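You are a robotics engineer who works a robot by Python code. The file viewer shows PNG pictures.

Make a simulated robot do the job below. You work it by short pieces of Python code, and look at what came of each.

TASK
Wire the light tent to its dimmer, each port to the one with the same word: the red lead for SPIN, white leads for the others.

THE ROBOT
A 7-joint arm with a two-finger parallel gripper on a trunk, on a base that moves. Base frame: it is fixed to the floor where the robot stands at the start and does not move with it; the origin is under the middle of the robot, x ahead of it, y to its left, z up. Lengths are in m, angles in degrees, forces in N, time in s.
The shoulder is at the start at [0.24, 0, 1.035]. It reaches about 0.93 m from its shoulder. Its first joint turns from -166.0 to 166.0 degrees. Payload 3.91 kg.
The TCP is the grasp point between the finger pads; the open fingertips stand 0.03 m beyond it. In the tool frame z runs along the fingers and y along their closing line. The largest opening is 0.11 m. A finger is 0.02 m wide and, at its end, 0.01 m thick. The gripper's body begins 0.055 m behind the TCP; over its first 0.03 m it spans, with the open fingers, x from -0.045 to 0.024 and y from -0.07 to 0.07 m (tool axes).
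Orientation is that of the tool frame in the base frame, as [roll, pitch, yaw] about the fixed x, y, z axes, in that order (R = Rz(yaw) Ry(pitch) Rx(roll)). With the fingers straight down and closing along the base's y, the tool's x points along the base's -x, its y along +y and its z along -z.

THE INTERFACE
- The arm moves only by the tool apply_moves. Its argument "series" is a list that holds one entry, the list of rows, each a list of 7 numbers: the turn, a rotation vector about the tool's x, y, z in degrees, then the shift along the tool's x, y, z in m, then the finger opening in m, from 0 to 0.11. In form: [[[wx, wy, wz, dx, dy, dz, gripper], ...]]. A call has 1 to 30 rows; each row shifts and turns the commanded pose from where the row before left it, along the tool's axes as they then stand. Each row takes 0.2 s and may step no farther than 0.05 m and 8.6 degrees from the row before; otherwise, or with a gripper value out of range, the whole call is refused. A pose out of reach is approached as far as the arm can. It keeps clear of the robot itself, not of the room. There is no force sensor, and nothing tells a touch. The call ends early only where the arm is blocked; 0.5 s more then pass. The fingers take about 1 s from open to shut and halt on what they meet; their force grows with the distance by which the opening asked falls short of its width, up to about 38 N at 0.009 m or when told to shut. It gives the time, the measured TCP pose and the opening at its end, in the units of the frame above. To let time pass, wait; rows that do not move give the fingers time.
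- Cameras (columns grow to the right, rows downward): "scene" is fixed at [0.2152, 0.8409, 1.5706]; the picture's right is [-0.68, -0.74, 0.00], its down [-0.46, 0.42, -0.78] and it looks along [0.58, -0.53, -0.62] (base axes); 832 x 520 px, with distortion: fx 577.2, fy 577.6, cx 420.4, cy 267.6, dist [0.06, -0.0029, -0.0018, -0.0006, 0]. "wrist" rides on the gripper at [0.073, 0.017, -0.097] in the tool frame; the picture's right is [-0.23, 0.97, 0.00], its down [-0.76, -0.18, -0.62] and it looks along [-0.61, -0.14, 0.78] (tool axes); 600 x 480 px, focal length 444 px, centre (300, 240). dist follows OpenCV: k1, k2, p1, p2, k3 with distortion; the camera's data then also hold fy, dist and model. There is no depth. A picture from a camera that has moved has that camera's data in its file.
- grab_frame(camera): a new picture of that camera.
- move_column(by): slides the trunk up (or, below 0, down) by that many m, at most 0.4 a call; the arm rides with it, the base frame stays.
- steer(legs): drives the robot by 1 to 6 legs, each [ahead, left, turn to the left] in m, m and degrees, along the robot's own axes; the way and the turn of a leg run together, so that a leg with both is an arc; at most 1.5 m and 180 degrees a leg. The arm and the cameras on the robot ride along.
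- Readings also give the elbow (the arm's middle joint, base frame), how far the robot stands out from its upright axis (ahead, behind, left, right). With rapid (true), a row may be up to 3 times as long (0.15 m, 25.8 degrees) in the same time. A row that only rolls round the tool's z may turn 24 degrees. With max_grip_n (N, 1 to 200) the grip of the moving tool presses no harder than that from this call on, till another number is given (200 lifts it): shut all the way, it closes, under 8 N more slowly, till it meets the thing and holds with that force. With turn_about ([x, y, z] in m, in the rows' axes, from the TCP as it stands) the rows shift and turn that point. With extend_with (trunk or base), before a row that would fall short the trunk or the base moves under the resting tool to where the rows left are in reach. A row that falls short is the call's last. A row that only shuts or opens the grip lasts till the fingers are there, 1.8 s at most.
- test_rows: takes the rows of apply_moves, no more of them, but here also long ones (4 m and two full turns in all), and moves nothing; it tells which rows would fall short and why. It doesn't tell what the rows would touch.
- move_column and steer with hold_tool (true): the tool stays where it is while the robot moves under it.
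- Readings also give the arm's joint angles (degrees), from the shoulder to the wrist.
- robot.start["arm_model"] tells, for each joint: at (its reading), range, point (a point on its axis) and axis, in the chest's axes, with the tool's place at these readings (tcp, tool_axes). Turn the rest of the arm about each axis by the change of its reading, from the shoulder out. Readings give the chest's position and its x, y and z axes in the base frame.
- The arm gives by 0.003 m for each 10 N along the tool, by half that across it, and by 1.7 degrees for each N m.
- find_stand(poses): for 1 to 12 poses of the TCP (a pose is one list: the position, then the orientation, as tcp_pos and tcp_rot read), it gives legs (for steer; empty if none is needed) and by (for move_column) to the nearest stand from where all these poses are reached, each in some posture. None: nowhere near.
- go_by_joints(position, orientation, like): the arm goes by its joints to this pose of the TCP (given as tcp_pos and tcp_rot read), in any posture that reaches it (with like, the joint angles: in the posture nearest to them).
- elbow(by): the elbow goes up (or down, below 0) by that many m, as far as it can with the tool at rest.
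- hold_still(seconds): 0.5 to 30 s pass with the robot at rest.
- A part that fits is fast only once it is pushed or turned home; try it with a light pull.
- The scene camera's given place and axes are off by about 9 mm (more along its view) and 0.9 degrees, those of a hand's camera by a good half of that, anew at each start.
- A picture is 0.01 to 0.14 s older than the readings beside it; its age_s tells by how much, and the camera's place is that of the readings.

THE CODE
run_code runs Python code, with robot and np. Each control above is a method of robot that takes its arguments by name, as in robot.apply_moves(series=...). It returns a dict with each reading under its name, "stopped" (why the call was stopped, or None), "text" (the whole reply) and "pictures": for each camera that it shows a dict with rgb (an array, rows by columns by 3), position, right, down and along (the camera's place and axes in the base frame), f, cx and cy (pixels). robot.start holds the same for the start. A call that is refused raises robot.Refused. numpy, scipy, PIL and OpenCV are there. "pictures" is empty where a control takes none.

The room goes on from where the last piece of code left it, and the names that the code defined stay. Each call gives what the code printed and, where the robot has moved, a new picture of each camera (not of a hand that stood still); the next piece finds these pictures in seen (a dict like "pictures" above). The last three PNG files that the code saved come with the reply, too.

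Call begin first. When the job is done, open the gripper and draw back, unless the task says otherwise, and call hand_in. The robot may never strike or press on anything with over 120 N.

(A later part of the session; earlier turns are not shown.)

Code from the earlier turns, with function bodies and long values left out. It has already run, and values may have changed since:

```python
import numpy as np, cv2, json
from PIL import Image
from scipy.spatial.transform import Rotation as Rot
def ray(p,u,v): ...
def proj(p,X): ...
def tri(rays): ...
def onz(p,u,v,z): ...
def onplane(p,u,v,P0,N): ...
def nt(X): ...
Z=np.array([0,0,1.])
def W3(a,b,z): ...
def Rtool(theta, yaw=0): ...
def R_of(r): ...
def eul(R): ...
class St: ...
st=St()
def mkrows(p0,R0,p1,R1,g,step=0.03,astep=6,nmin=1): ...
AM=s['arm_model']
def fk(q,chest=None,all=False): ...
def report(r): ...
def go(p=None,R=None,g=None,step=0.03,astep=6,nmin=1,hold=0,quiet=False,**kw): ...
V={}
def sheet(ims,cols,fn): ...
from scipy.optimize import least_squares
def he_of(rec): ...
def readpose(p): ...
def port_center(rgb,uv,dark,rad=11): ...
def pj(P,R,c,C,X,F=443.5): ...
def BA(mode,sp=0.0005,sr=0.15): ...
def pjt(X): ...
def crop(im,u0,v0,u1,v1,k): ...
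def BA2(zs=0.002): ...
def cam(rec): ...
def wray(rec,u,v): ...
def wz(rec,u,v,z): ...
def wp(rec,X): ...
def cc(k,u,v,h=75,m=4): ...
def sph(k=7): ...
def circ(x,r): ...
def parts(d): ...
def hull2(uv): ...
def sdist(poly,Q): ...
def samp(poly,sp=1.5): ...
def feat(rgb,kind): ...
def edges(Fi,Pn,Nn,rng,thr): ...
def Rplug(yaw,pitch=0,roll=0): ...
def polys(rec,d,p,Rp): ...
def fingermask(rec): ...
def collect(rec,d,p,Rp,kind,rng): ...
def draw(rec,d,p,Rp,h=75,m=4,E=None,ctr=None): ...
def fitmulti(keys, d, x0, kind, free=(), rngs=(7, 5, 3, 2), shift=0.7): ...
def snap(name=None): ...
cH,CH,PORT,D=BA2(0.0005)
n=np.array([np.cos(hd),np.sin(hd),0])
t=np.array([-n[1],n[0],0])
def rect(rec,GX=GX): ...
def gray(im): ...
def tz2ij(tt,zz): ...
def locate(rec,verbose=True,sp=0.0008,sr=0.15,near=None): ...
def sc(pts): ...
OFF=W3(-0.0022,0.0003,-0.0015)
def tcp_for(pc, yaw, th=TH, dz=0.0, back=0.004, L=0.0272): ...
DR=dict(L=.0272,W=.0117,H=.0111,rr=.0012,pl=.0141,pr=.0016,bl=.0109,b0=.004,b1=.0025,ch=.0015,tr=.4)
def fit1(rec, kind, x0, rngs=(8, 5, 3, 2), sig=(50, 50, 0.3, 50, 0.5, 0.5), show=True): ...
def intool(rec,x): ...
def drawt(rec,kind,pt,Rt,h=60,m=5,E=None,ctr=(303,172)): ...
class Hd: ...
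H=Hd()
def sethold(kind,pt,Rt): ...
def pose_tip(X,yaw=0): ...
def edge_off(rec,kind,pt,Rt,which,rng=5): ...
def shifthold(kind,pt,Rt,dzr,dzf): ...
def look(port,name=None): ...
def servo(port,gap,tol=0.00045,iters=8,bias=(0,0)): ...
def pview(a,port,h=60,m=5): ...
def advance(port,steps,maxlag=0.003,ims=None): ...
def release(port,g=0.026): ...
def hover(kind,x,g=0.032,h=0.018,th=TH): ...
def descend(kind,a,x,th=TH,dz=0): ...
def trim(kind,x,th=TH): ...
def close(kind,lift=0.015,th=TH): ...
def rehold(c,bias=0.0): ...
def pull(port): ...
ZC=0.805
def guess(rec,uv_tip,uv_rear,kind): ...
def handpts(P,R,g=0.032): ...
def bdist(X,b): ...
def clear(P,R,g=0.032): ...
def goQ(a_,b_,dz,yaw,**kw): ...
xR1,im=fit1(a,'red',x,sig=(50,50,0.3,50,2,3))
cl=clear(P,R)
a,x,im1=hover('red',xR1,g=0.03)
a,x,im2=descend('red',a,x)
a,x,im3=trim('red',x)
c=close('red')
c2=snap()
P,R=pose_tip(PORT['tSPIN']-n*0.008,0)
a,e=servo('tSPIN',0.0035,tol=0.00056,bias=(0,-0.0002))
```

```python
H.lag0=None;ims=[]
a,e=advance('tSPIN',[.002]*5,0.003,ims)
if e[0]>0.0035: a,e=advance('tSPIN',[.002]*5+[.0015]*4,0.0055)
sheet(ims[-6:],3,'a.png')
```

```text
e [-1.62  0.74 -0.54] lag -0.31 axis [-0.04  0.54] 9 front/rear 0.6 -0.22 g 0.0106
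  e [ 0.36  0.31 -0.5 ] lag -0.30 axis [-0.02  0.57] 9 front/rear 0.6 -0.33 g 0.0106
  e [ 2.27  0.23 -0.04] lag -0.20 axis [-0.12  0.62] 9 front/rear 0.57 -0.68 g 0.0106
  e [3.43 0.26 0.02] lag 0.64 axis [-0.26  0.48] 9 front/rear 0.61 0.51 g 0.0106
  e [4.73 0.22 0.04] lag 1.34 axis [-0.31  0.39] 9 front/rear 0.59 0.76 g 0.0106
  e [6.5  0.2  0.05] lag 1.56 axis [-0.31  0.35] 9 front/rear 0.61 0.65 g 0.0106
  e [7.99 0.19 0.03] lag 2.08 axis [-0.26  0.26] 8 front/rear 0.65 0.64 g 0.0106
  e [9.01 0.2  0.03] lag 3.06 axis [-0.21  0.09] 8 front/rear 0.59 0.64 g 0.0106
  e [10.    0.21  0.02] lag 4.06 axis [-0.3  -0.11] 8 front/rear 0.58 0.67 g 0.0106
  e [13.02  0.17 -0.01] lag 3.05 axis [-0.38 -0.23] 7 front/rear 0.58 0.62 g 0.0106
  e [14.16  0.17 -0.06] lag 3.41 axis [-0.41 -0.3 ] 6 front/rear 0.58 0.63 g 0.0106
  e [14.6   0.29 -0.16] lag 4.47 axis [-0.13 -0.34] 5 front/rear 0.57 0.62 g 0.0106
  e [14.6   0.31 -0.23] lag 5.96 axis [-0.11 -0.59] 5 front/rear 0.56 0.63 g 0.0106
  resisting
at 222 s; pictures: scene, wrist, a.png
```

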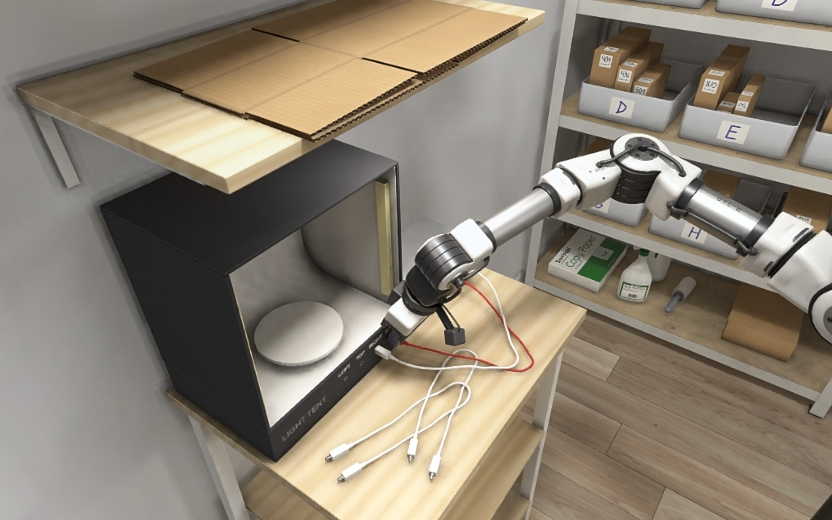

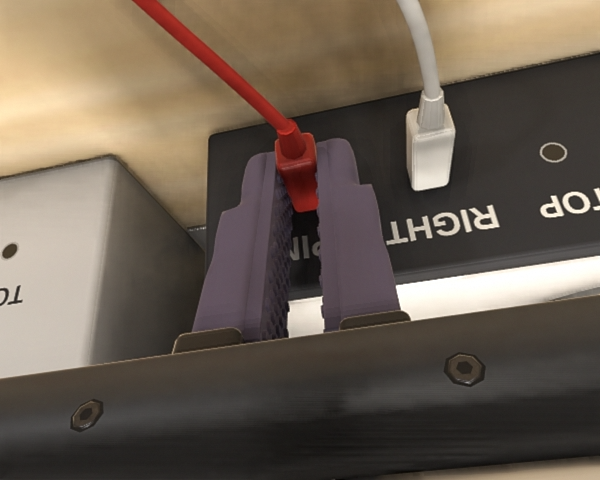

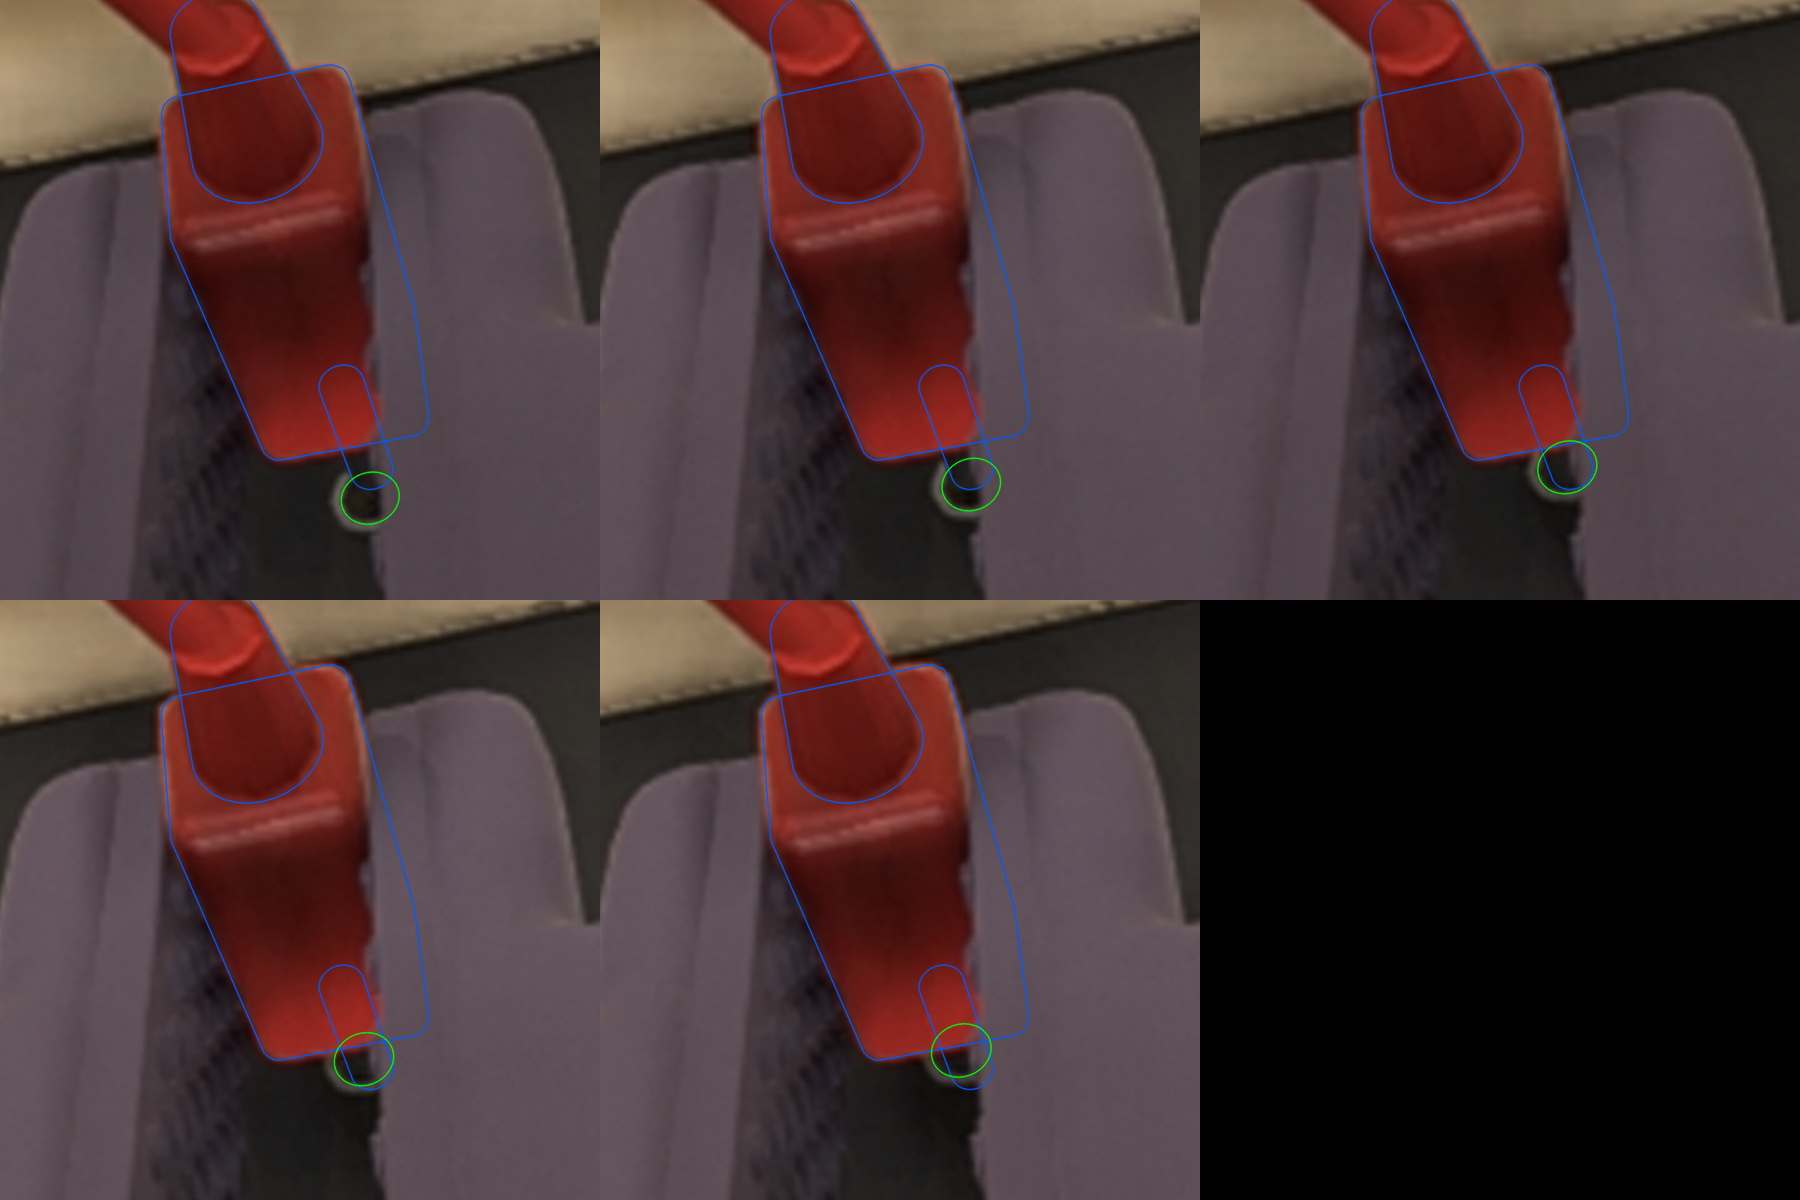

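```python
d=pull('tSPIN')
assert d<0.0006
release('tSPIN',g=0.024)
a=snap('r5');locate(a)
im0=draw(a,DR,PORT['tSPIN']-n*0.0137,Rplug(0))
go(W3(0.75,0.22,0.93),Rtool(15,0),g=0.11)
go(W3(0.68,0.26,0.92),Rtool(-10,0),hold=2);b=snap('q3');locate(b)
go(W3(0.69,0.38,0.94),Rtool(-10,30),hold=2);c=snap('q4');locate(c)
Image.fromarray(im0).save('a.png')
Image.fromarray(b['pic']['rgb']).resize((1500,1200),Image.LANCZOS).save('b.png')
```

```text
ease and pull
  e [14.59  0.29 -0.14] lag 1.01 axis [-0.05  0.  ] 5 front/rear 0.55 0.62 g 0.0106
  e [14.48  0.26 -0.08] lag -0.38 axis [-0.04  0.21] 6 front/rear 0.56 0.62 g 0.0106
  e [14.14  0.15  0.06] lag -1.53 axis [-0.24  0.46] 7 front/rear 0.57 0.62 g 0.0106
moved out by 0.47 mm
locate n=11 rms=0.13px dP [-0.51  1.44  0.56] dR [ 0.17 -0.5   0.19]
t=229.5 ntz [0.7465 0.2198 0.9294] err(mm,ntz) [-3.5 -0.2 -0.6] rot [ 0.06 -0.   -0.16] g 0.11 q [6.8, 107.9, -92.8, 95.1, -87.0, 82.4, -102.8] chest 1.0342 
t=230.9 ntz [0.6761 0.2585 0.9193] err(mm,ntz) [-3.9 -1.5 -0.7] rot [ 0.11  0.2  -0.07] g 0.11 q [-0.5, 102.0, -90.0, 86.1, -68.2, 93.4, -104.4] chest 1.0342 
locate: too few 0
t=232.5 ntz [0.6879 0.3791 0.9417] err(mm,ntz) [-2.1 -0.9  1.7] rot [ 0.33 -0.   -0.17] g 0.11 q [-25.3, 101.6, -91.6, 56.8, -72.9, 102.7, -138.2] chest 1.0342 
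locate: too few 0
at 232 s; pictures: scene, wrist, a.png, b.png
```

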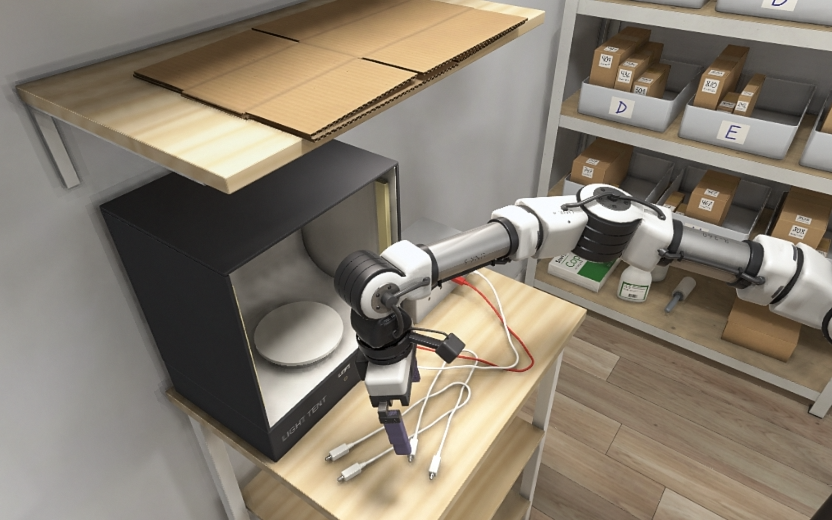

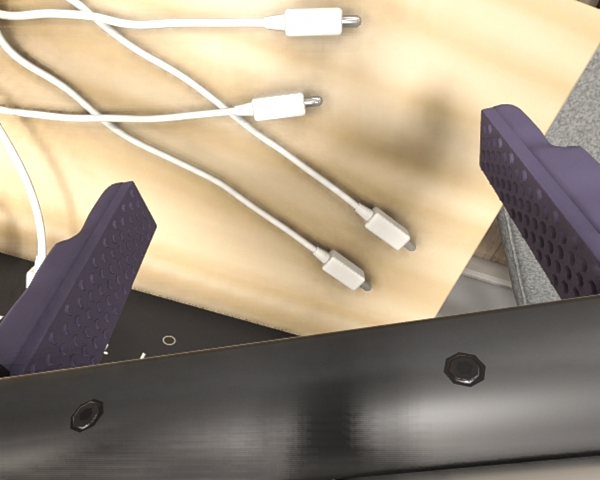

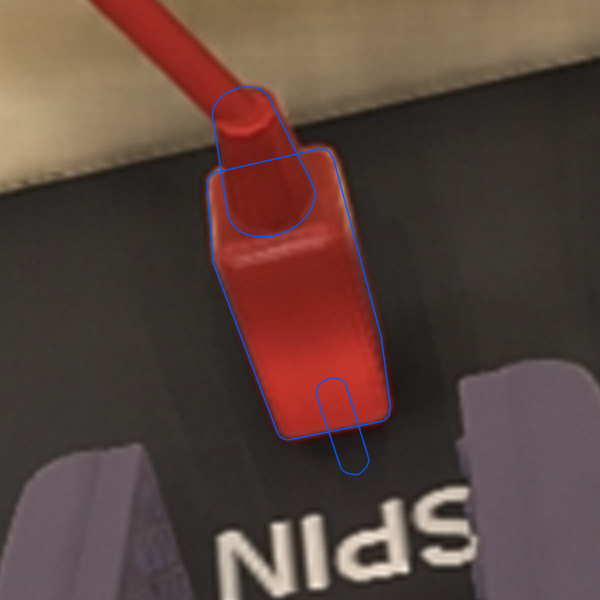

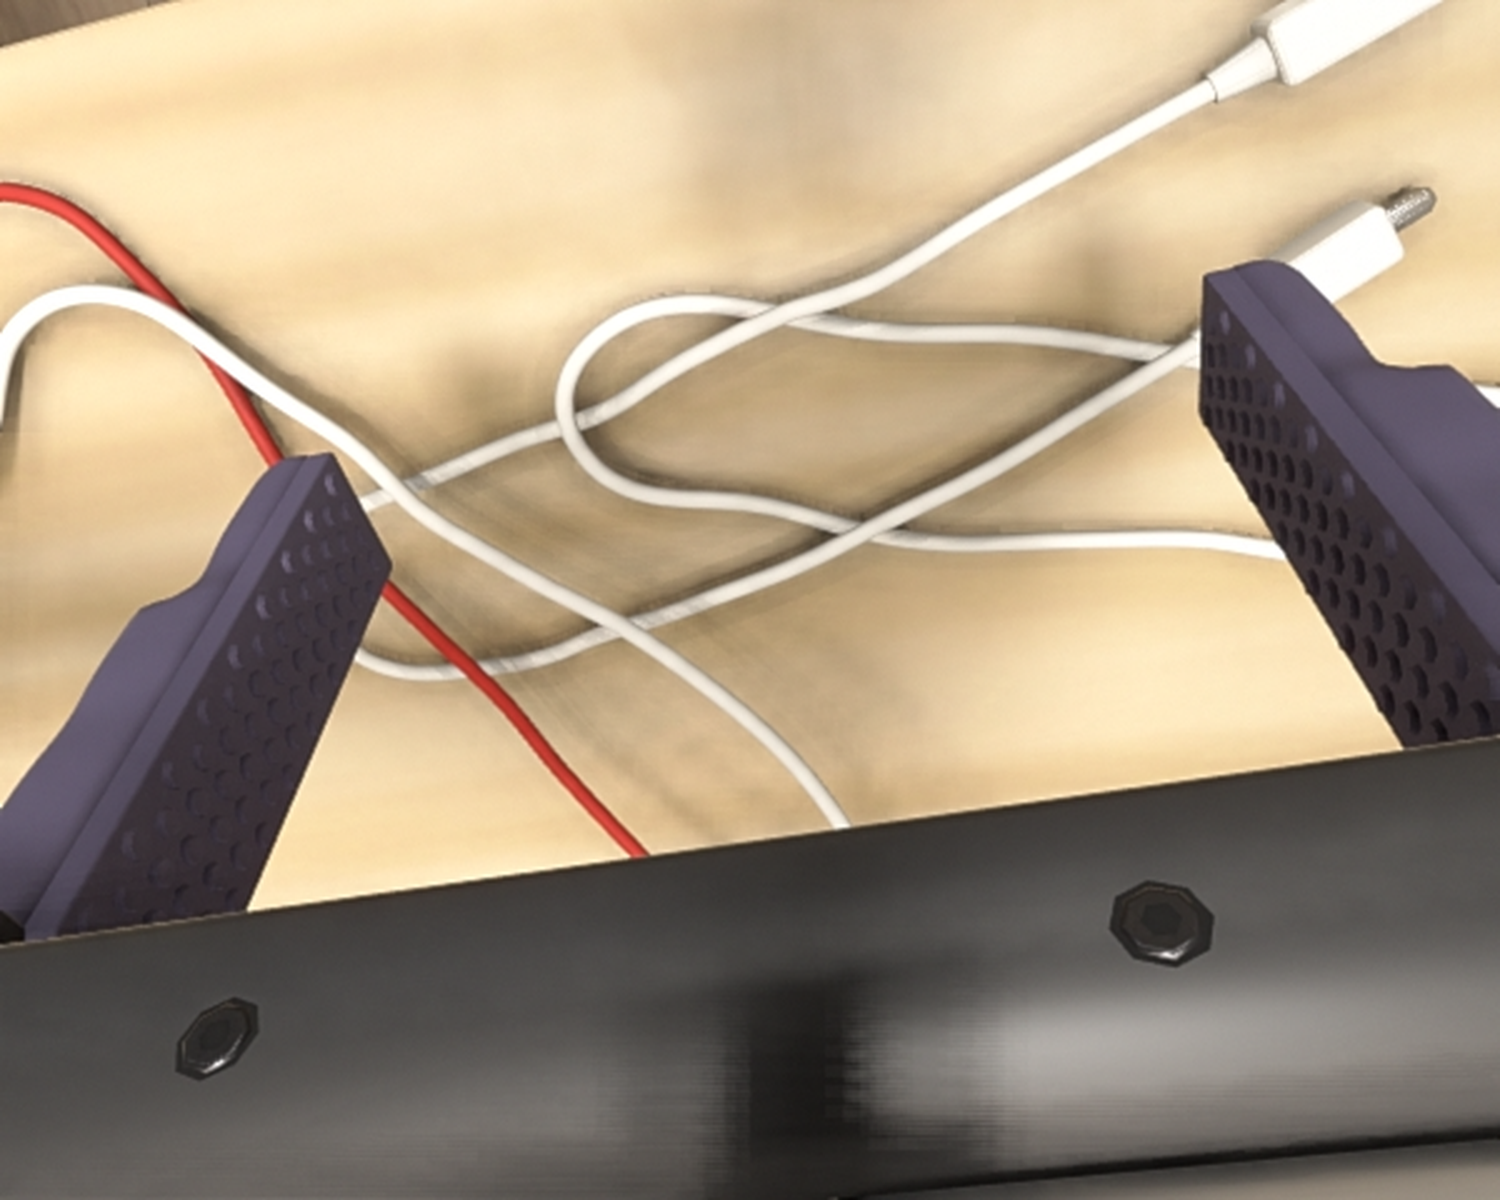

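```python
c=V['q4'];XP={}
for nm,(tp,re) in {'B2':((360,21),(266,22)),'B1':((322,100),(234,111)),'A2':((414,248),(357,207)),'A1':((370,288),(316,250))}.items():
    XP[nm],im=fit1(c,'white',guess(c,tp,re,'white'),sig=(50,50,0.3,50,1,1))
    P,R=tcp_for(W3(XP[nm][0]/1000,XP[nm][1]/1000,ZC),XP[nm][3]);print(nm,clear(P,R))
chest=np.array(st.last['chest position']);print(chest,st.last['joint angles'])
def ik(P,R,q0,w=1e-4):
    lo=np.array(AM['range'])[:,0];hi=np.array(AM['range'])[:,1]
    def f(q):
        p,r=fk(q,chest);return np.r_[p-P,0.2*Rot.from_matrix(R.T@r).as_rotvec(),w*(q[2]-q0[2])]
    r=least_squares(f,np.clip(q0,lo+.1,hi-.1),bounds=(lo,hi));return r.x,np.linalg.norm(r.fun[:6])
q0=np.array([5,103,-95,95,80,-80,60.])
for nm in XP:
    P,R=tcp_for(W3(XP[nm][0]/1000,XP[nm][1]/1000,ZC),XP[nm][3]);q,e=ik(P,R,q0);print(nm,q.round(0),round(e,4),nt(fk(q,chest,True)[2][3]))
for nm in ['dTOP','dLEFT','tTOP','tLEFT']:
    P,R=tcp_for(PORT[nm]-n*0.0137,0);q,e=ik(P,R,q0);print(nm,q.round(0),round(e,4),nt(fk(q,chest,True)[2][3]))
qs=[np.array(x,float) for x in [(5,112,-72,122,-80,90,-90),(5,112,-72,122,-80,20,-90),(5,112,-72,122,100,-20,90),(5,112,-72,122,100,-90,90)]]
for qa,qb in zip(qs,qs[1:]):
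    for u in np.linspace(0,1,5):
        P,R,pts=fk(qa+(qb-qa)*u,chest,True);print(u,P,nt(P),'wrist',pts[5],'toolz',R[:,2].round(2),min(clear(P,R).values()))
```

```text
fit [647.47 364.64 804.97 108.97   0.    -0.25] n [86, 27, 27] rms 0.55
B2 {'dimmer': 166, 'tentbase': 111, 'tentR': 120, 'tentL': 164, 'tentTop': 148, 'shelf': 221}
fit [692.28 360.   804.99 114.53   0.01 -10.27] n [78, 22, 20] rms 0.5
B1 {'dimmer': 120, 'tentbase': 64, 'tentR': 73, 'tentL': 131, 'tentTop': 114, 'shelf': 211}
fit [741.8  443.58 805.    70.6    0.07   0.06] n [70, 15, 17] rms 0.31
A2 {'dimmer': 217, 'tentbase': 43, 'tentR': 150, 'tentL': 72, 'tentTop': 127, 'shelf': 211}
fit [779.15 429.34 805.    70.16   0.04   0.03] n [65, 15, 17] rms 0.29
A1 {'dimmer': 186, 'tentbase': 13, 'tentR': 116, 'tentL': 70, 'tentTop': 103, 'shelf': 208}
[ 0.1399 -0.0007  1.0342] [-25.3, 101.6, -91.6, 56.8, -72.9, 102.7, -138.2]
B2 [ -1.  93. -95.  93. 105. -63. -30.] 0.0 [ 0.5952 -0.0788  1.0482]
B1 [ -3.  92. -95.  81. 111. -67. -46.] 0.0 [ 0.5963 -0.0632  1.0448]
A2 [-15.  92. -95.  73.  90. -61.   7.] 0.0 [0.5921 0.0094 1.0424]
A1 [-15.  92. -95.  67.  93. -61.   0.] 0.0 [0.592  0.0101 1.0406]
dTOP [ 22.  99. -95. 100.  74. -74.  70.] 0.0 [ 0.5517 -0.2149  1.0871]
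dLEFT [ 27.  99. -95. 102.  75. -72.  67.] 0.0 [ 0.5343 -0.2438  1.0894]
tTOP [ -8.  96. -95.  77.  73. -80.  76.] 0.0 [ 0.5949 -0.0372  1.0697]
tLEFT [-14.  95. -95.  70.  73. -80.  75.] 0.0 [0.5916 0.0041 1.0656]
0.0 [0.4619 0.3675 1.017 ] [0.5256 0.2687 1.017 ] wrist [0.4122 0.3272 1.2118] toolz [ 0.24  0.2  -0.95] 247
0.25 [0.4278 0.4183 1.0288] [0.5022 0.3253 1.0288] wrist [0.4122 0.3272 1.2118] toolz [ 0.08  0.44 -0.89] 246
0.5 [0.3921 0.4607 1.0575] [0.4757 0.3739 1.0575] wrist [0.4122 0.3272 1.2118] toolz [-0.1   0.65 -0.75] 241
0.75 [0.3584 0.4907 1.1005] [0.4485 0.41   1.1005] wrist [0.4122 0.3272 1.2118] toolz [-0.26  0.8  -0.54] 238
1.0 [0.3296 0.5056 1.1538] [0.4232 0.4303 1.1538] wrist [0.4122 0.3272 1.2118] toolz [-0.4   0.87 -0.28] 237
0.0 [0.3296 0.5056 1.1538] [0.4232 0.4303 1.1538] wrist [0.4122 0.3272 1.2118] toolz [-0.4   0.87 -0.28] 237
0.25 [0.2934 0.4927 1.1891] [0.3852 0.4248 1.1891] wrist [0.4122 0.3272 1.2117] toolz [-0.58  0.81 -0.11] 233
0.5 [0.3063 0.5024 1.2208] [0.3998 0.4318 1.2208] wrist [0.4122 0.3272 1.2117] toolz [-0.52  0.85  0.04] 231
0.75 [0.3346 0.5168 1.2045] [0.4303 0.4402 1.2045] wrist [0.4122 0.3272 1.2117] toolz [-0.38  0.92 -0.03] 239
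1.0 [0.3297 0.5056 1.1537] [0.4233 0.4303 1.1537] wrist [0.4121 0.3271 1.2117] toolz [-0.4   0.87 -0.28] 237
0.0 [0.3297 0.5056 1.1537] [0.4233 0.4303 1.1537] wrist [0.4121 0.3271 1.2117] toolz [-0.4   0.87 -0.28] 237
0.25 [0.3585 0.4907 1.1004] [0.4486 0.41   1.1004] wrist [0.4121 0.3271 1.2117] toolz [-0.26  0.8  -0.54] 238
0.5 [0.3922 0.4607 1.0574] [0.4757 0.3738 1.0574] wrist [0.4121 0.3271 1.2117] toolz [-0.1   0.65 -0.75] 241
0.75 [0.4278 0.4183 1.0287] [0.5023 0.3252 1.0287] wrist [0.4121 0.3271 1.2117] toolz [ 0.08  0.44 -0.89] 246
1.0 [0.462  0.3675 1.017 ] [0.5257 0.2686 1.017 ] wrist [0.4121 0.3271 1.2117] toolz [ 0.24  0.2  -0.95] 247
at 232 s; pictures: none, as the robot has not moved
```

```python
def gj(q):
    ch=np.array(st.last['chest position']);P,R=fk(q,ch)
    r=robot.go_by_joints(position=[float(v) for v in P],orientation=[float(v) for v in eul(R)],like=[float(v) for v in q])
    st.p=P.copy();st.R=Rot.from_euler('xyz',eul(R),degrees=True).as_matrix();st.last=r;report(r)
    assert not r['stopped']
    return r
go(W3(0.62,0.32,1.01),Rtool(0,10),g=0.032)
P,R=fk(qs[0],chest);print(eul(R))
go(P,R)
for q in qs[1:]: gj(q)
```

```text
t=233.7 ntz [0.618  0.3191 1.0094] err(mm,ntz) [-2.  -0.9 -0.6] rot [0.2  0.   0.23] g 0.0325 q [-7.4, 110.9, -83.9, 89.7, -69.0, 96.0, -101.9] chest 1.0342 
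[np.float64(177.32510518757624), np.float64(18.01269453562583), np.float64(-149.65823892686095)]
t=234.9 ntz [0.522  0.2685 1.0179] err(mm,ntz) [-3.7 -0.2  0.9] rot [ 0.33 -0.18 -0.16] g 0.0325 q [3.7, 108.9, -70.6, 122.5, -81.8, 93.4, -89.0] chest 1.0362 
t=237.2 ntz [0.4233 0.4308 1.1554] err(mm,ntz) [-0.3  0.4 -0.4] rot [ 0.12 -0.12  0.05] g 0.0325 q [5.1, 112.1, -71.8, 122.0, -79.7, 20.2, -90.1] chest 1.0354 
t=241.5 ntz [0.4233 0.4305 1.1544] err(mm,ntz) [-0.1 -0.1 -0.5] rot [ 0.12  0.15 -0.03] g 0.0325 q [3.6, 108.3, -70.1, 121.8, 97.3, -24.2, 90.6] chest 1.0334 
t=243.7 ntz [0.5258 0.2686 1.0158] err(mm,ntz) [ 0.3 -0.3 -0.4] rot [0.05 0.1  0.24] g 0.0325 q [4.6, 110.2, -71.4, 122.3, 98.9, -91.6, 90.5] chest 1.035
at 244 s; pictures: scene, wrist
```

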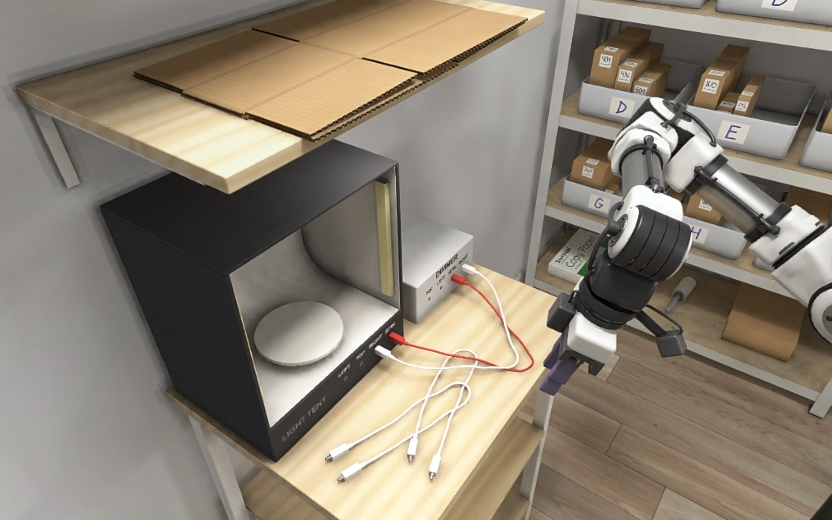

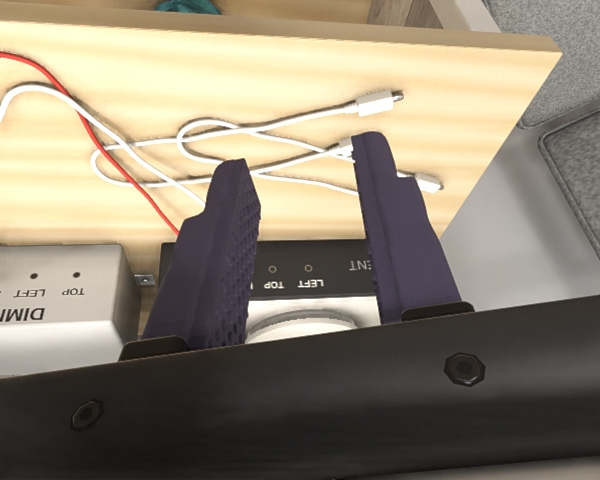

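```python
OFF=W3(-0.0002,0,-0.0002)
go(W3(0.66,0.32,0.96),Rtool(15,60),g=0.022)
x=XP['B1'];P,R=tcp_for(W3(x[0]/1000,x[1]/1000,ZC),x[3])
go(P+Z*0.07,R)
a,x,im=hover('white',x,g=0.03,h=0.025)
Image.fromarray(im).save('a.png')
```

```text
t=245.6 ntz [0.6603 0.3195 0.9578] err(mm,ntz) [ 0.3 -0.5 -2.2] rot [-0.32 -0.1  -0.07] g 0.0225 q [-0.5, 98.0, -79.2, 97.9, 92.6, -86.0, 28.1] chest 1.0349 
t=248.1 ntz [0.6972 0.3485 0.902 ] err(mm,ntz) [-0.  -0.7  0.2] rot [0.27 0.2  0.14] g 0.0225 q [-4.7, 85.6, -76.3, 81.1, 99.5, -83.9, -40.4] chest 1.0302 
t=249.2 ntz [0.6977 0.3497 0.8564] err(mm,ntz) [ 0.3  0.5 -0.6] rot [0.27 0.2  0.14] g 0.0303 q [-4.2, 81.5, -78.3, 81.7, 96.1, -81.4, -41.6] chest 1.0302 
locate: too few 0
fit [692.47 362.33 805.   114.9    0.15   0.01] n [115, 13, 22] rms 0.43
at 249 s; pictures: scene, wrist, a.png
```

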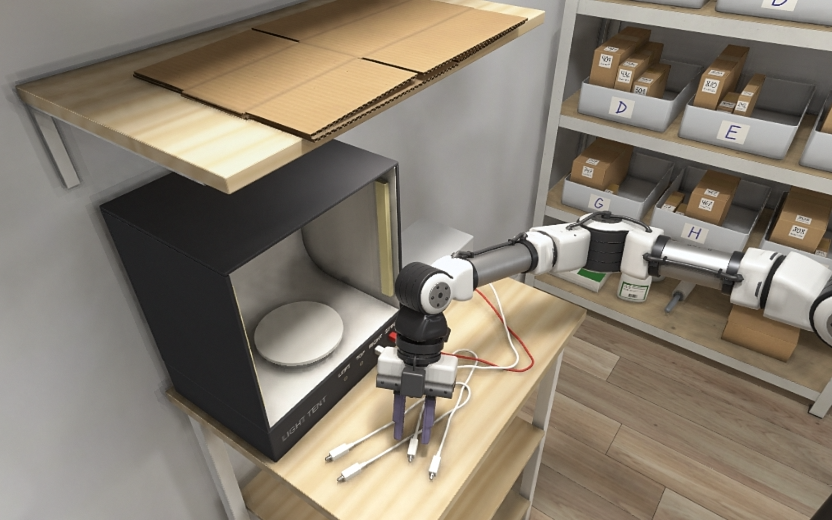

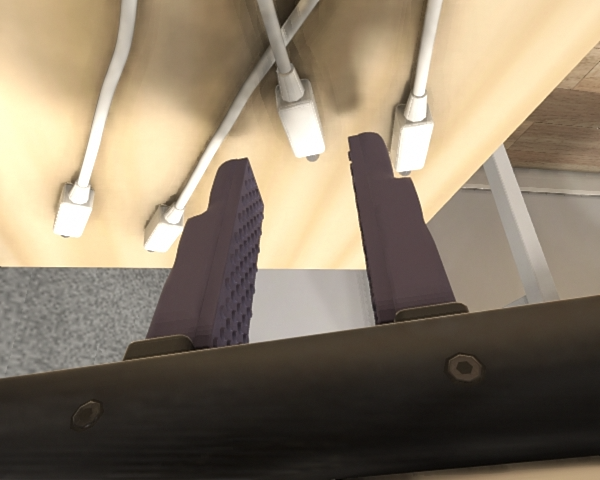

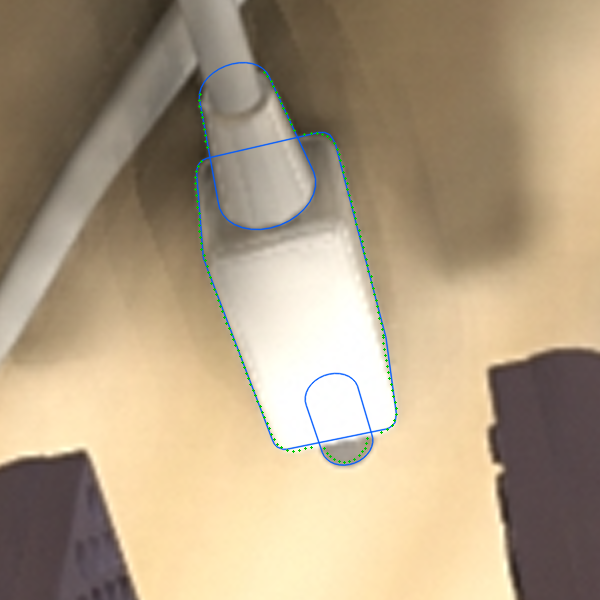

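```python
pc=W3(x[0]/1000,x[1]/1000,ZC);Rp=Rplug(x[3])
for uv in [(290,27),(270,55),(255,77),(240,100),(225,128),(205,162)]:
    print(uv,Rp.T@(wz(a,*uv,0.8015)-pc)*1000)
print(st.last['elbow'])
```

```text
(290, 27) [-34.696    4.5564  -3.5   ]
(270, 55) [-26.928   -3.5834  -3.5   ]
(255, 77) [-20.0286 -10.5252  -3.5   ]
(240, 100) [-11.9228 -18.3929  -3.5   ]
(225, 128) [ -0.3122 -28.1893  -3.5   ]
(205, 162) [ 16.2413 -43.0198  -3.5   ]
[0.5925, 0.0614, 0.9855]
at 249 s; pictures: none, as the robot has not moved
```

```python
def center(kind,x,h,g,ybias=0.0,iters=4):
    P,R=tcp_for(W3(x[0]/1000,x[1]/1000,ZC),x[3])
    go(P-OFF+Z*h,R,g=g,step=0.008,hold=3,quiet=True)
    want=R.T@(W3(x[0]/1000,x[1]/1000,ZC)-P-Z*h)+np.array([0,ybias,0])
    for i in range(iters):
        a=snap();locate(a,False)
        x,im=fit1(a,kind,[x[0],x[1],ZC*1000,x[3],0,0],sig=(50,50,0.2,50,0.3,0.3),show=False)
        pt,Rt=intool(a,x);d=st.R@(pt-want);print('off',nt(d)*1000,'y',(pt-want)[1]*1000,np.round(x,1))
        if abs((pt-want)[1])<0.0006 and np.linalg.norm(d)<0.0016 or i==iters-1: break
        go(st.p+d*0.8,hold=3,quiet=True)
    return a,x,im
a,x,im=center('white',x,0.012,0.017,ybias=-0.0003)
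go(st.p-Z*0.012,step=0.004,hold=3)
a=snap();x,im2=fit1(a,'white',[x[0],x[1],ZC*1000,x[3],0,0],sig=(50,50,0.2,50,0.3,0.3))
pt,Rt=intool(a,x);print('in tool',pt*1000);H.pre=(a,pt,Rt,x)
sheet([im,im2],2,'a.png')
```

```text
off [-2.9706  0.0332  0.2654] y 2.6805472123363123 [692.  361.7 805.  115.2   0.    0. ]
off [-0.4066 -0.7323 -0.3851] y 0.6770842166703298 [691.5 362.3 805.  115.3   0.    0. ]
off [ 0.2013 -0.4474  0.6646] y 0.005779973224983215 [692.1 361.7 805.  115.3   0.    0. ]
t=253.6 ntz [0.6944 0.3501 0.8323] err(mm,ntz) [-0.6 -0.8  0.4] rot [ 0.07  0.1  -0.07] g 0.0174 q [-4.1, 79.3, -79.9, 81.8, 94.4, -79.8, -42.6] chest 1.0344 
fit [691.11 361.92 805.02 115.35   0.01   0.02] n [117, 10, 18] rms 0.49
in tool [ 0.1368 -0.4395 30.1557]
at 254 s; pictures: scene, wrist, a.png
```

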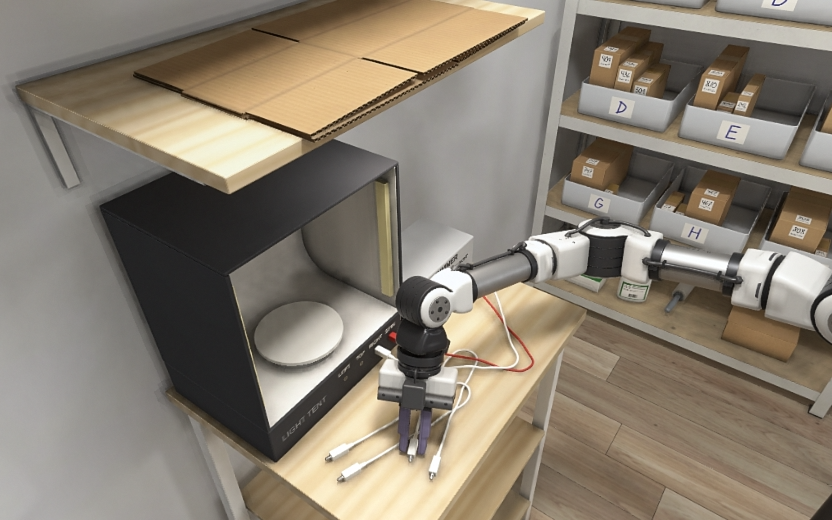

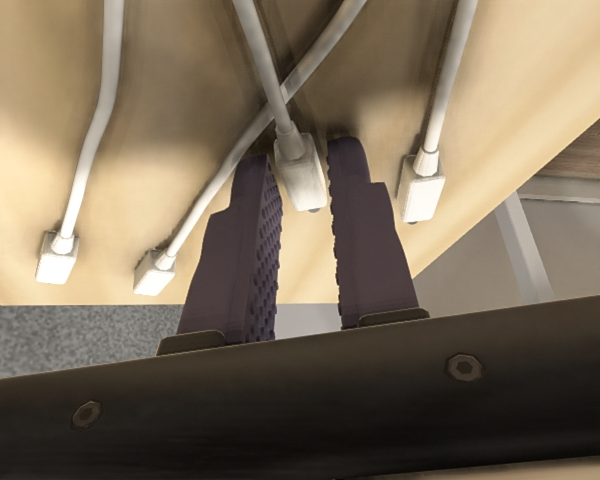

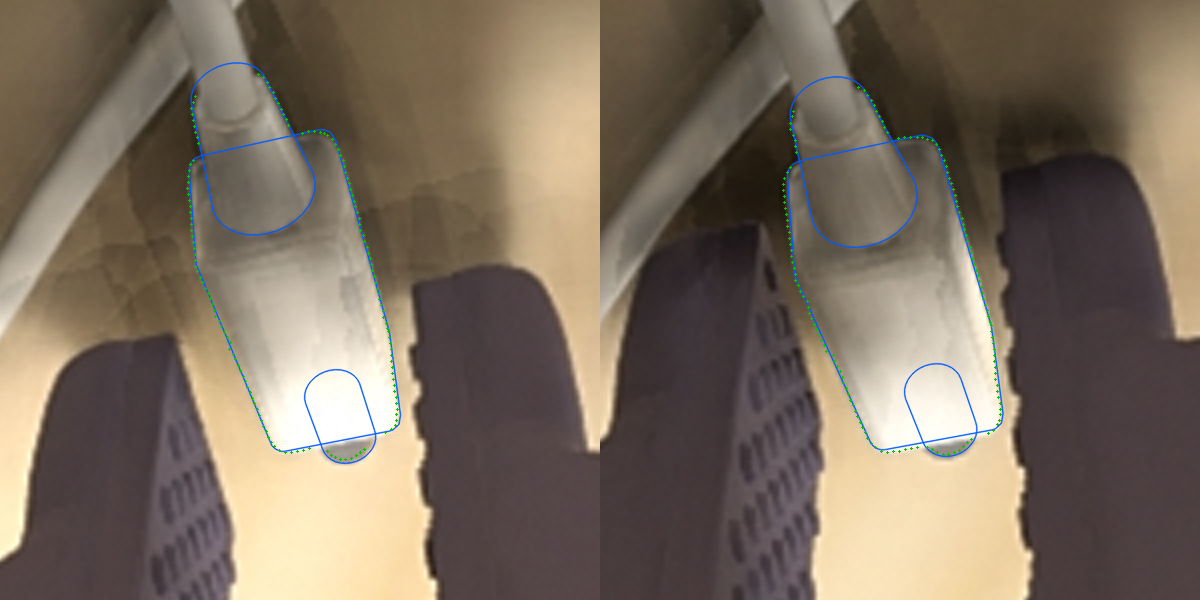

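```python
xf,_=fit1(a,'white',[x[0],x[1],ZC*1000,x[3],0,0],sig=(50,50,20,50,0.3,0.3))
print('free',intool(a,xf)[0]*1000)
xm=(x+xf)/2;pt,Rt=intool(a,xm);H.pre=(a,pt,Rt,xm);print(pt*1000)
c=close('white')
go(st.p+Z*0.06,step=0.01,hold=1)
sheet([drawt(c,'white',H.pt,H.Rt)],1,'a.png')
```

```text
fit [691.3  361.3  805.5  115.3    0.04   0.02] n [117, 10, 18] rms 0.47
free [ 0.5185 -0.3456 29.4495]
[ 0.3277 -0.3925 29.8026]
t=257.0 ntz [0.6944 0.3505 0.8459] err(mm,ntz) [-0.6 -0.4 -1. ] rot [ 0.07  0.1  -0.07] g 0.0107 q [-4.3, 80.2, -78.8, 81.8, 95.1, -80.9, -42.1] chest 1.0344 
baseline (1.04, 0.24) (-0.54, 0.18)
edges (1.26, 0.22) (-0.73, 0.27) -> dz front 0.09 rear 0.08
t=258.8 ntz [0.6945 0.3519 0.9081] err(mm,ntz) [-0.5  1.   1.2] rot [ 0.03  0.3  -0.16] g 0.0107 q [-5.3, 85.3, -75.1, 81.1, 98.9, -85.0, -40.3] chest 1.0323
at 259 s; pictures: scene, wrist, a.png
```

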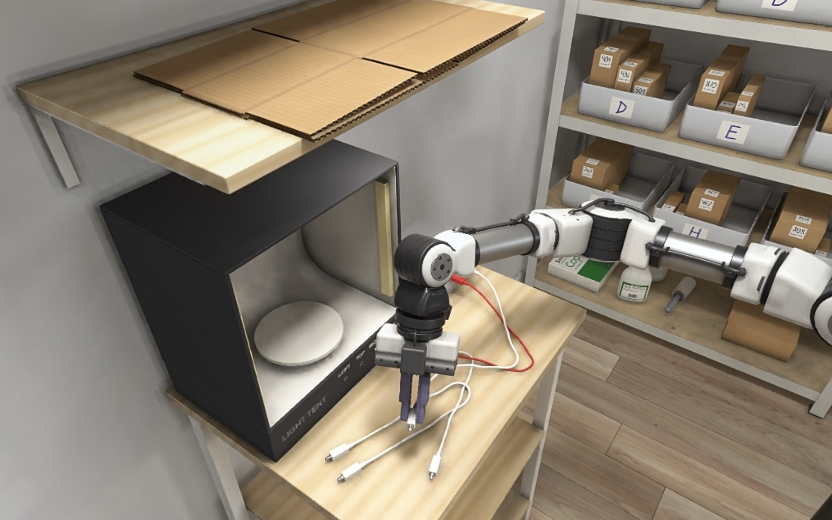

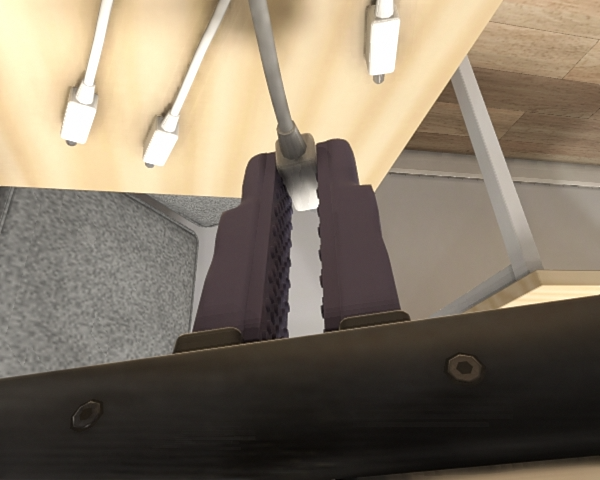

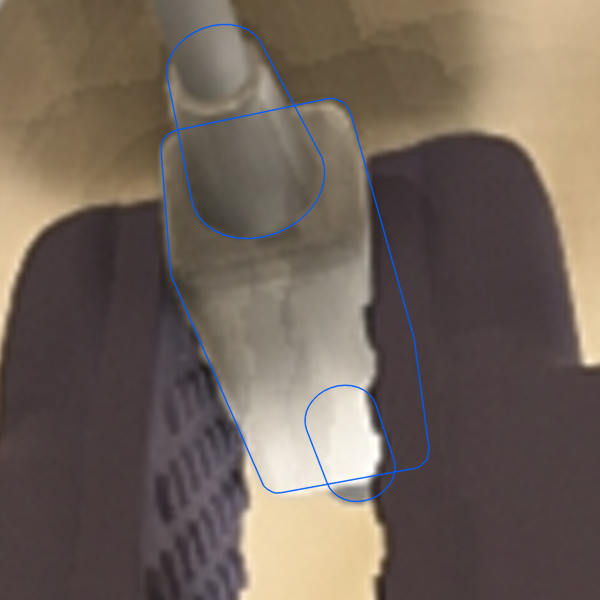

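```python
P,R=pose_tip(W3(0.76,0.33,0.92),50);print(clear(P,R));go(P-OFF,R,step=0.012,astep=5)
P,R=pose_tip(W3(0.80,0.24,0.94),0);print(clear(P,R));go(P-OFF,R,step=0.012,astep=5)
i0=robot.grab_frame(camera='scene')['pictures']['scene']['rgb']
P,R=pose_tip(W3(0.81,0.10,0.93),0);go(P-OFF,R,step=0.012,hold=1)
i1=robot.grab_frame(camera='scene')['pictures']['scene']['rgb']
def sview(im): return cv2.resize(im[240:500,310:610],None,fx=3,fy=3,interpolation=cv2.INTER_CUBIC)
sheet([sview(i0),sview(i1)],2,'a.png')
```

```text
{'dimmer': 152, 'tentbase': 87, 'tentR': 87, 'tentL': 189, 'tentTop': 109, 'shelf': 105}
t=261.8 ntz [0.7386 0.3018 0.9474] err(mm,ntz) [ 0.9 -1.3  0.1] rot [-0.05 -0.24  0.12] g 0.0107 q [3.7, 95.2, -79.3, 94.6, 83.4, -78.5, 30.8] chest 1.0271 
{'dimmer': 110, 'tentbase': 89, 'tentR': 62, 'tentL': 189, 'tentTop': 99, 'shelf': 89}
t=264.5 ntz [0.7665 0.239  0.9681] err(mm,ntz) [ 1.4 -1.   0.8] rot [ 0.01 -0.04  0.03] g 0.0107 q [3.9, 101.0, -82.7, 94.1, 77.1, -91.5, 78.4] chest 1.0346 
t=267.3 ntz [0.7748 0.1004 0.9569] err(mm,ntz) [-0.3  0.4 -0.4] rot [-0.03 -0.04 -0.06] g 0.0107 q [24.6, 98.4, -80.4, 106.2, 77.3, -88.4, 70.3] chest 1.0344
at 267 s; pictures: scene, wrist, a.png
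```

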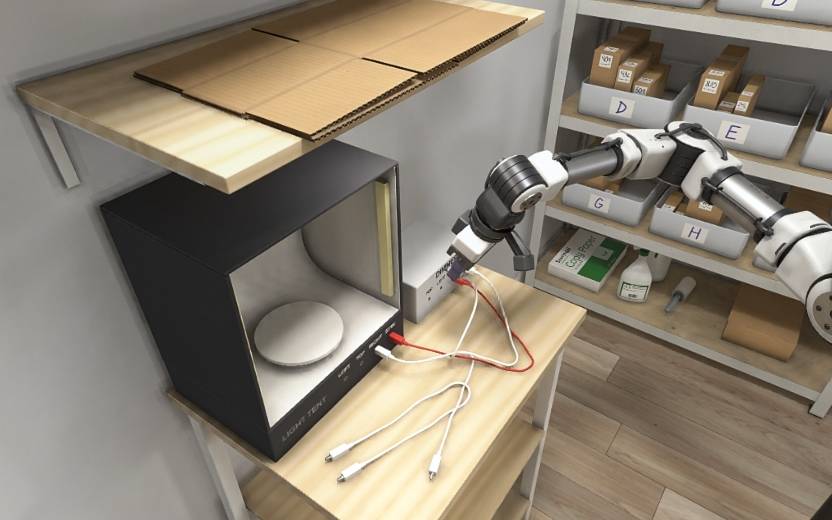

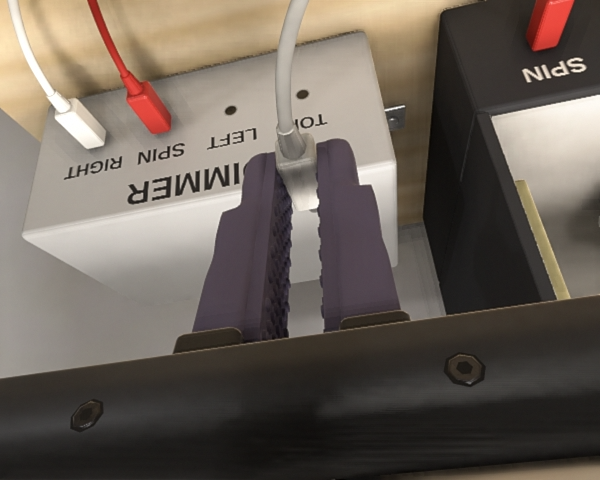

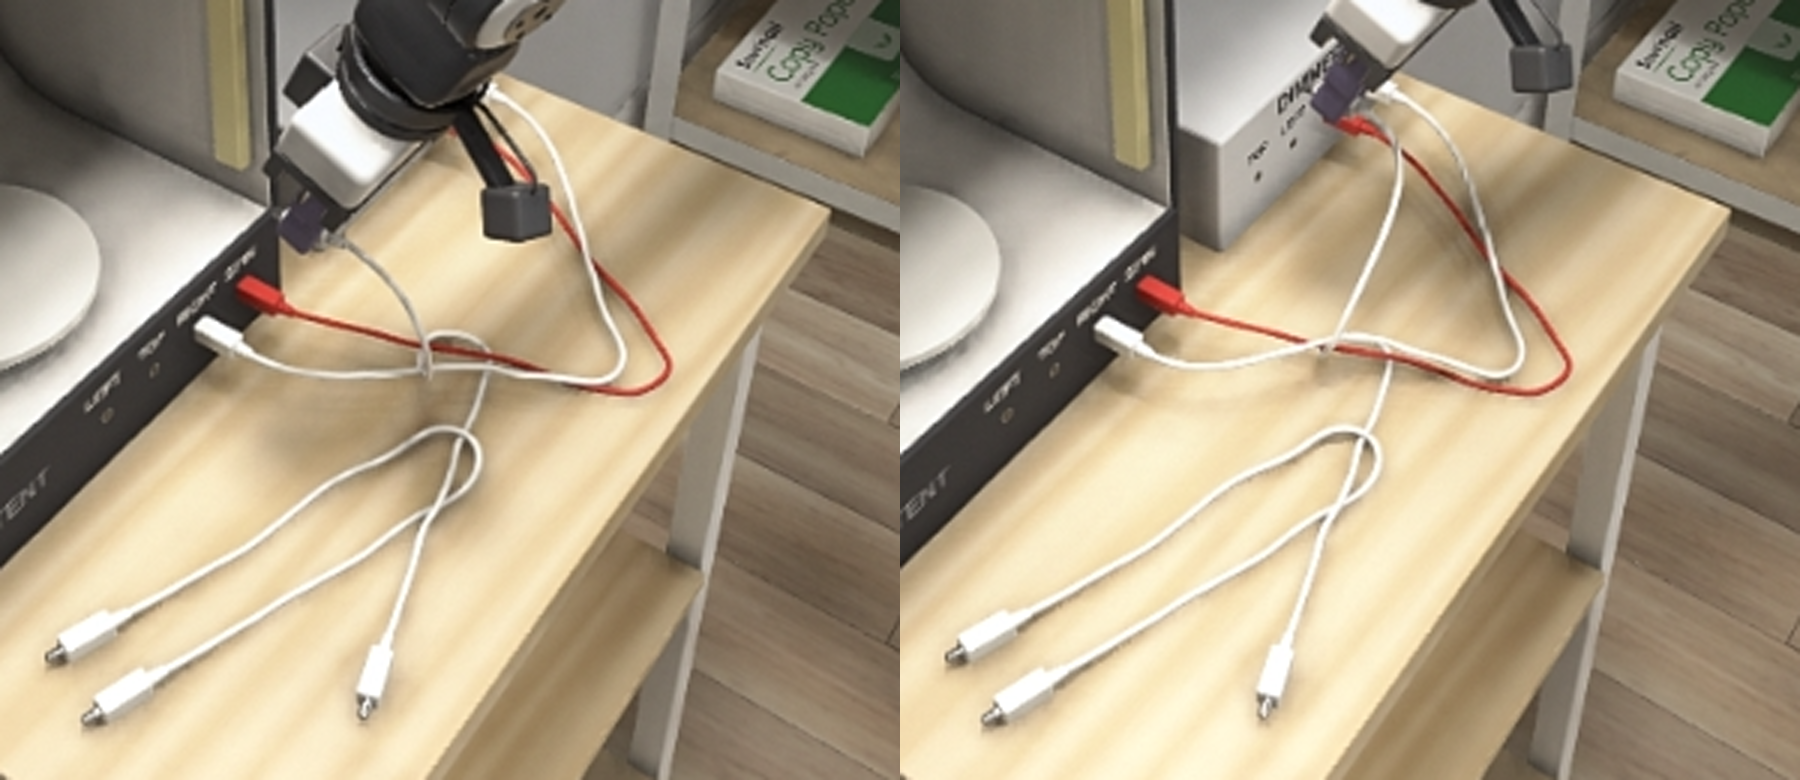

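```python
def approach(port,tol=0.00056,bias=(0,0)):
    P,R=pose_tip(PORT[port]-n*0.022+Z*0.006,0);go(P-OFF,R,step=0.01)
    P,R=pose_tip(PORT[port]-n*0.012,0);go(P-OFF,R,step=0.005,hold=3)
    c2=snap();rehold(c2)
    P,R=pose_tip(PORT[port]-n*0.008,0);go(P-OFF,R,step=0.005,hold=3)
    a,e=servo(port,0.0035,tol=tol,bias=bias)
    sheet([pview(a,port)],1,'a.png');return a,e
a,e=approach('dTOP')
```

```text
t=269.6 ntz [0.7876 0.0957 0.8729] err(mm,ntz) [-0.3 -0.6  0.1] rot [-0.03 -0.04 -0.06] g 0.0107 q [25.0, 92.2, -87.9, 106.6, 69.2, -82.9, 71.3] chest 1.0342 
t=270.8 ntz [0.7975 0.0947 0.8667] err(mm,ntz) [-0.4 -1.6 -0.1] rot [-0.03 -0.04 -0.06] g 0.0107 q [24.2, 92.2, -88.9, 104.4, 69.1, -81.5, 70.3] chest 1.034 
edges (1.09, 0.42) (-2.2, 0.08) -> dz front 0.02 rear 0.66
t=271.7 ntz [0.8005 0.0949 0.8653] err(mm,ntz) [-0.8 -1.5 -0.9] rot [-0.02  0.24 -0.24] g 0.0107 q [24.2, 92.1, -89.3, 104.5, 67.8, -81.1, 70.6] chest 1.034 
  e [-8.28 -1.88 -0.48] axis [ 0.21 -0.25] 6
  e [-3.42  0.21  0.61] axis [ 0.23 -0.26] 6
  e [-2.69  0.85  0.62] axis [ 0.24 -0.24] 6
  e [-2.81 -0.65 -0.61] axis [ 0.23 -0.24] 6
  e [-3.41  0.22  0.43] axis [ 0.24 -0.27] 6
at 275 s; pictures: scene, wrist, a.png
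```

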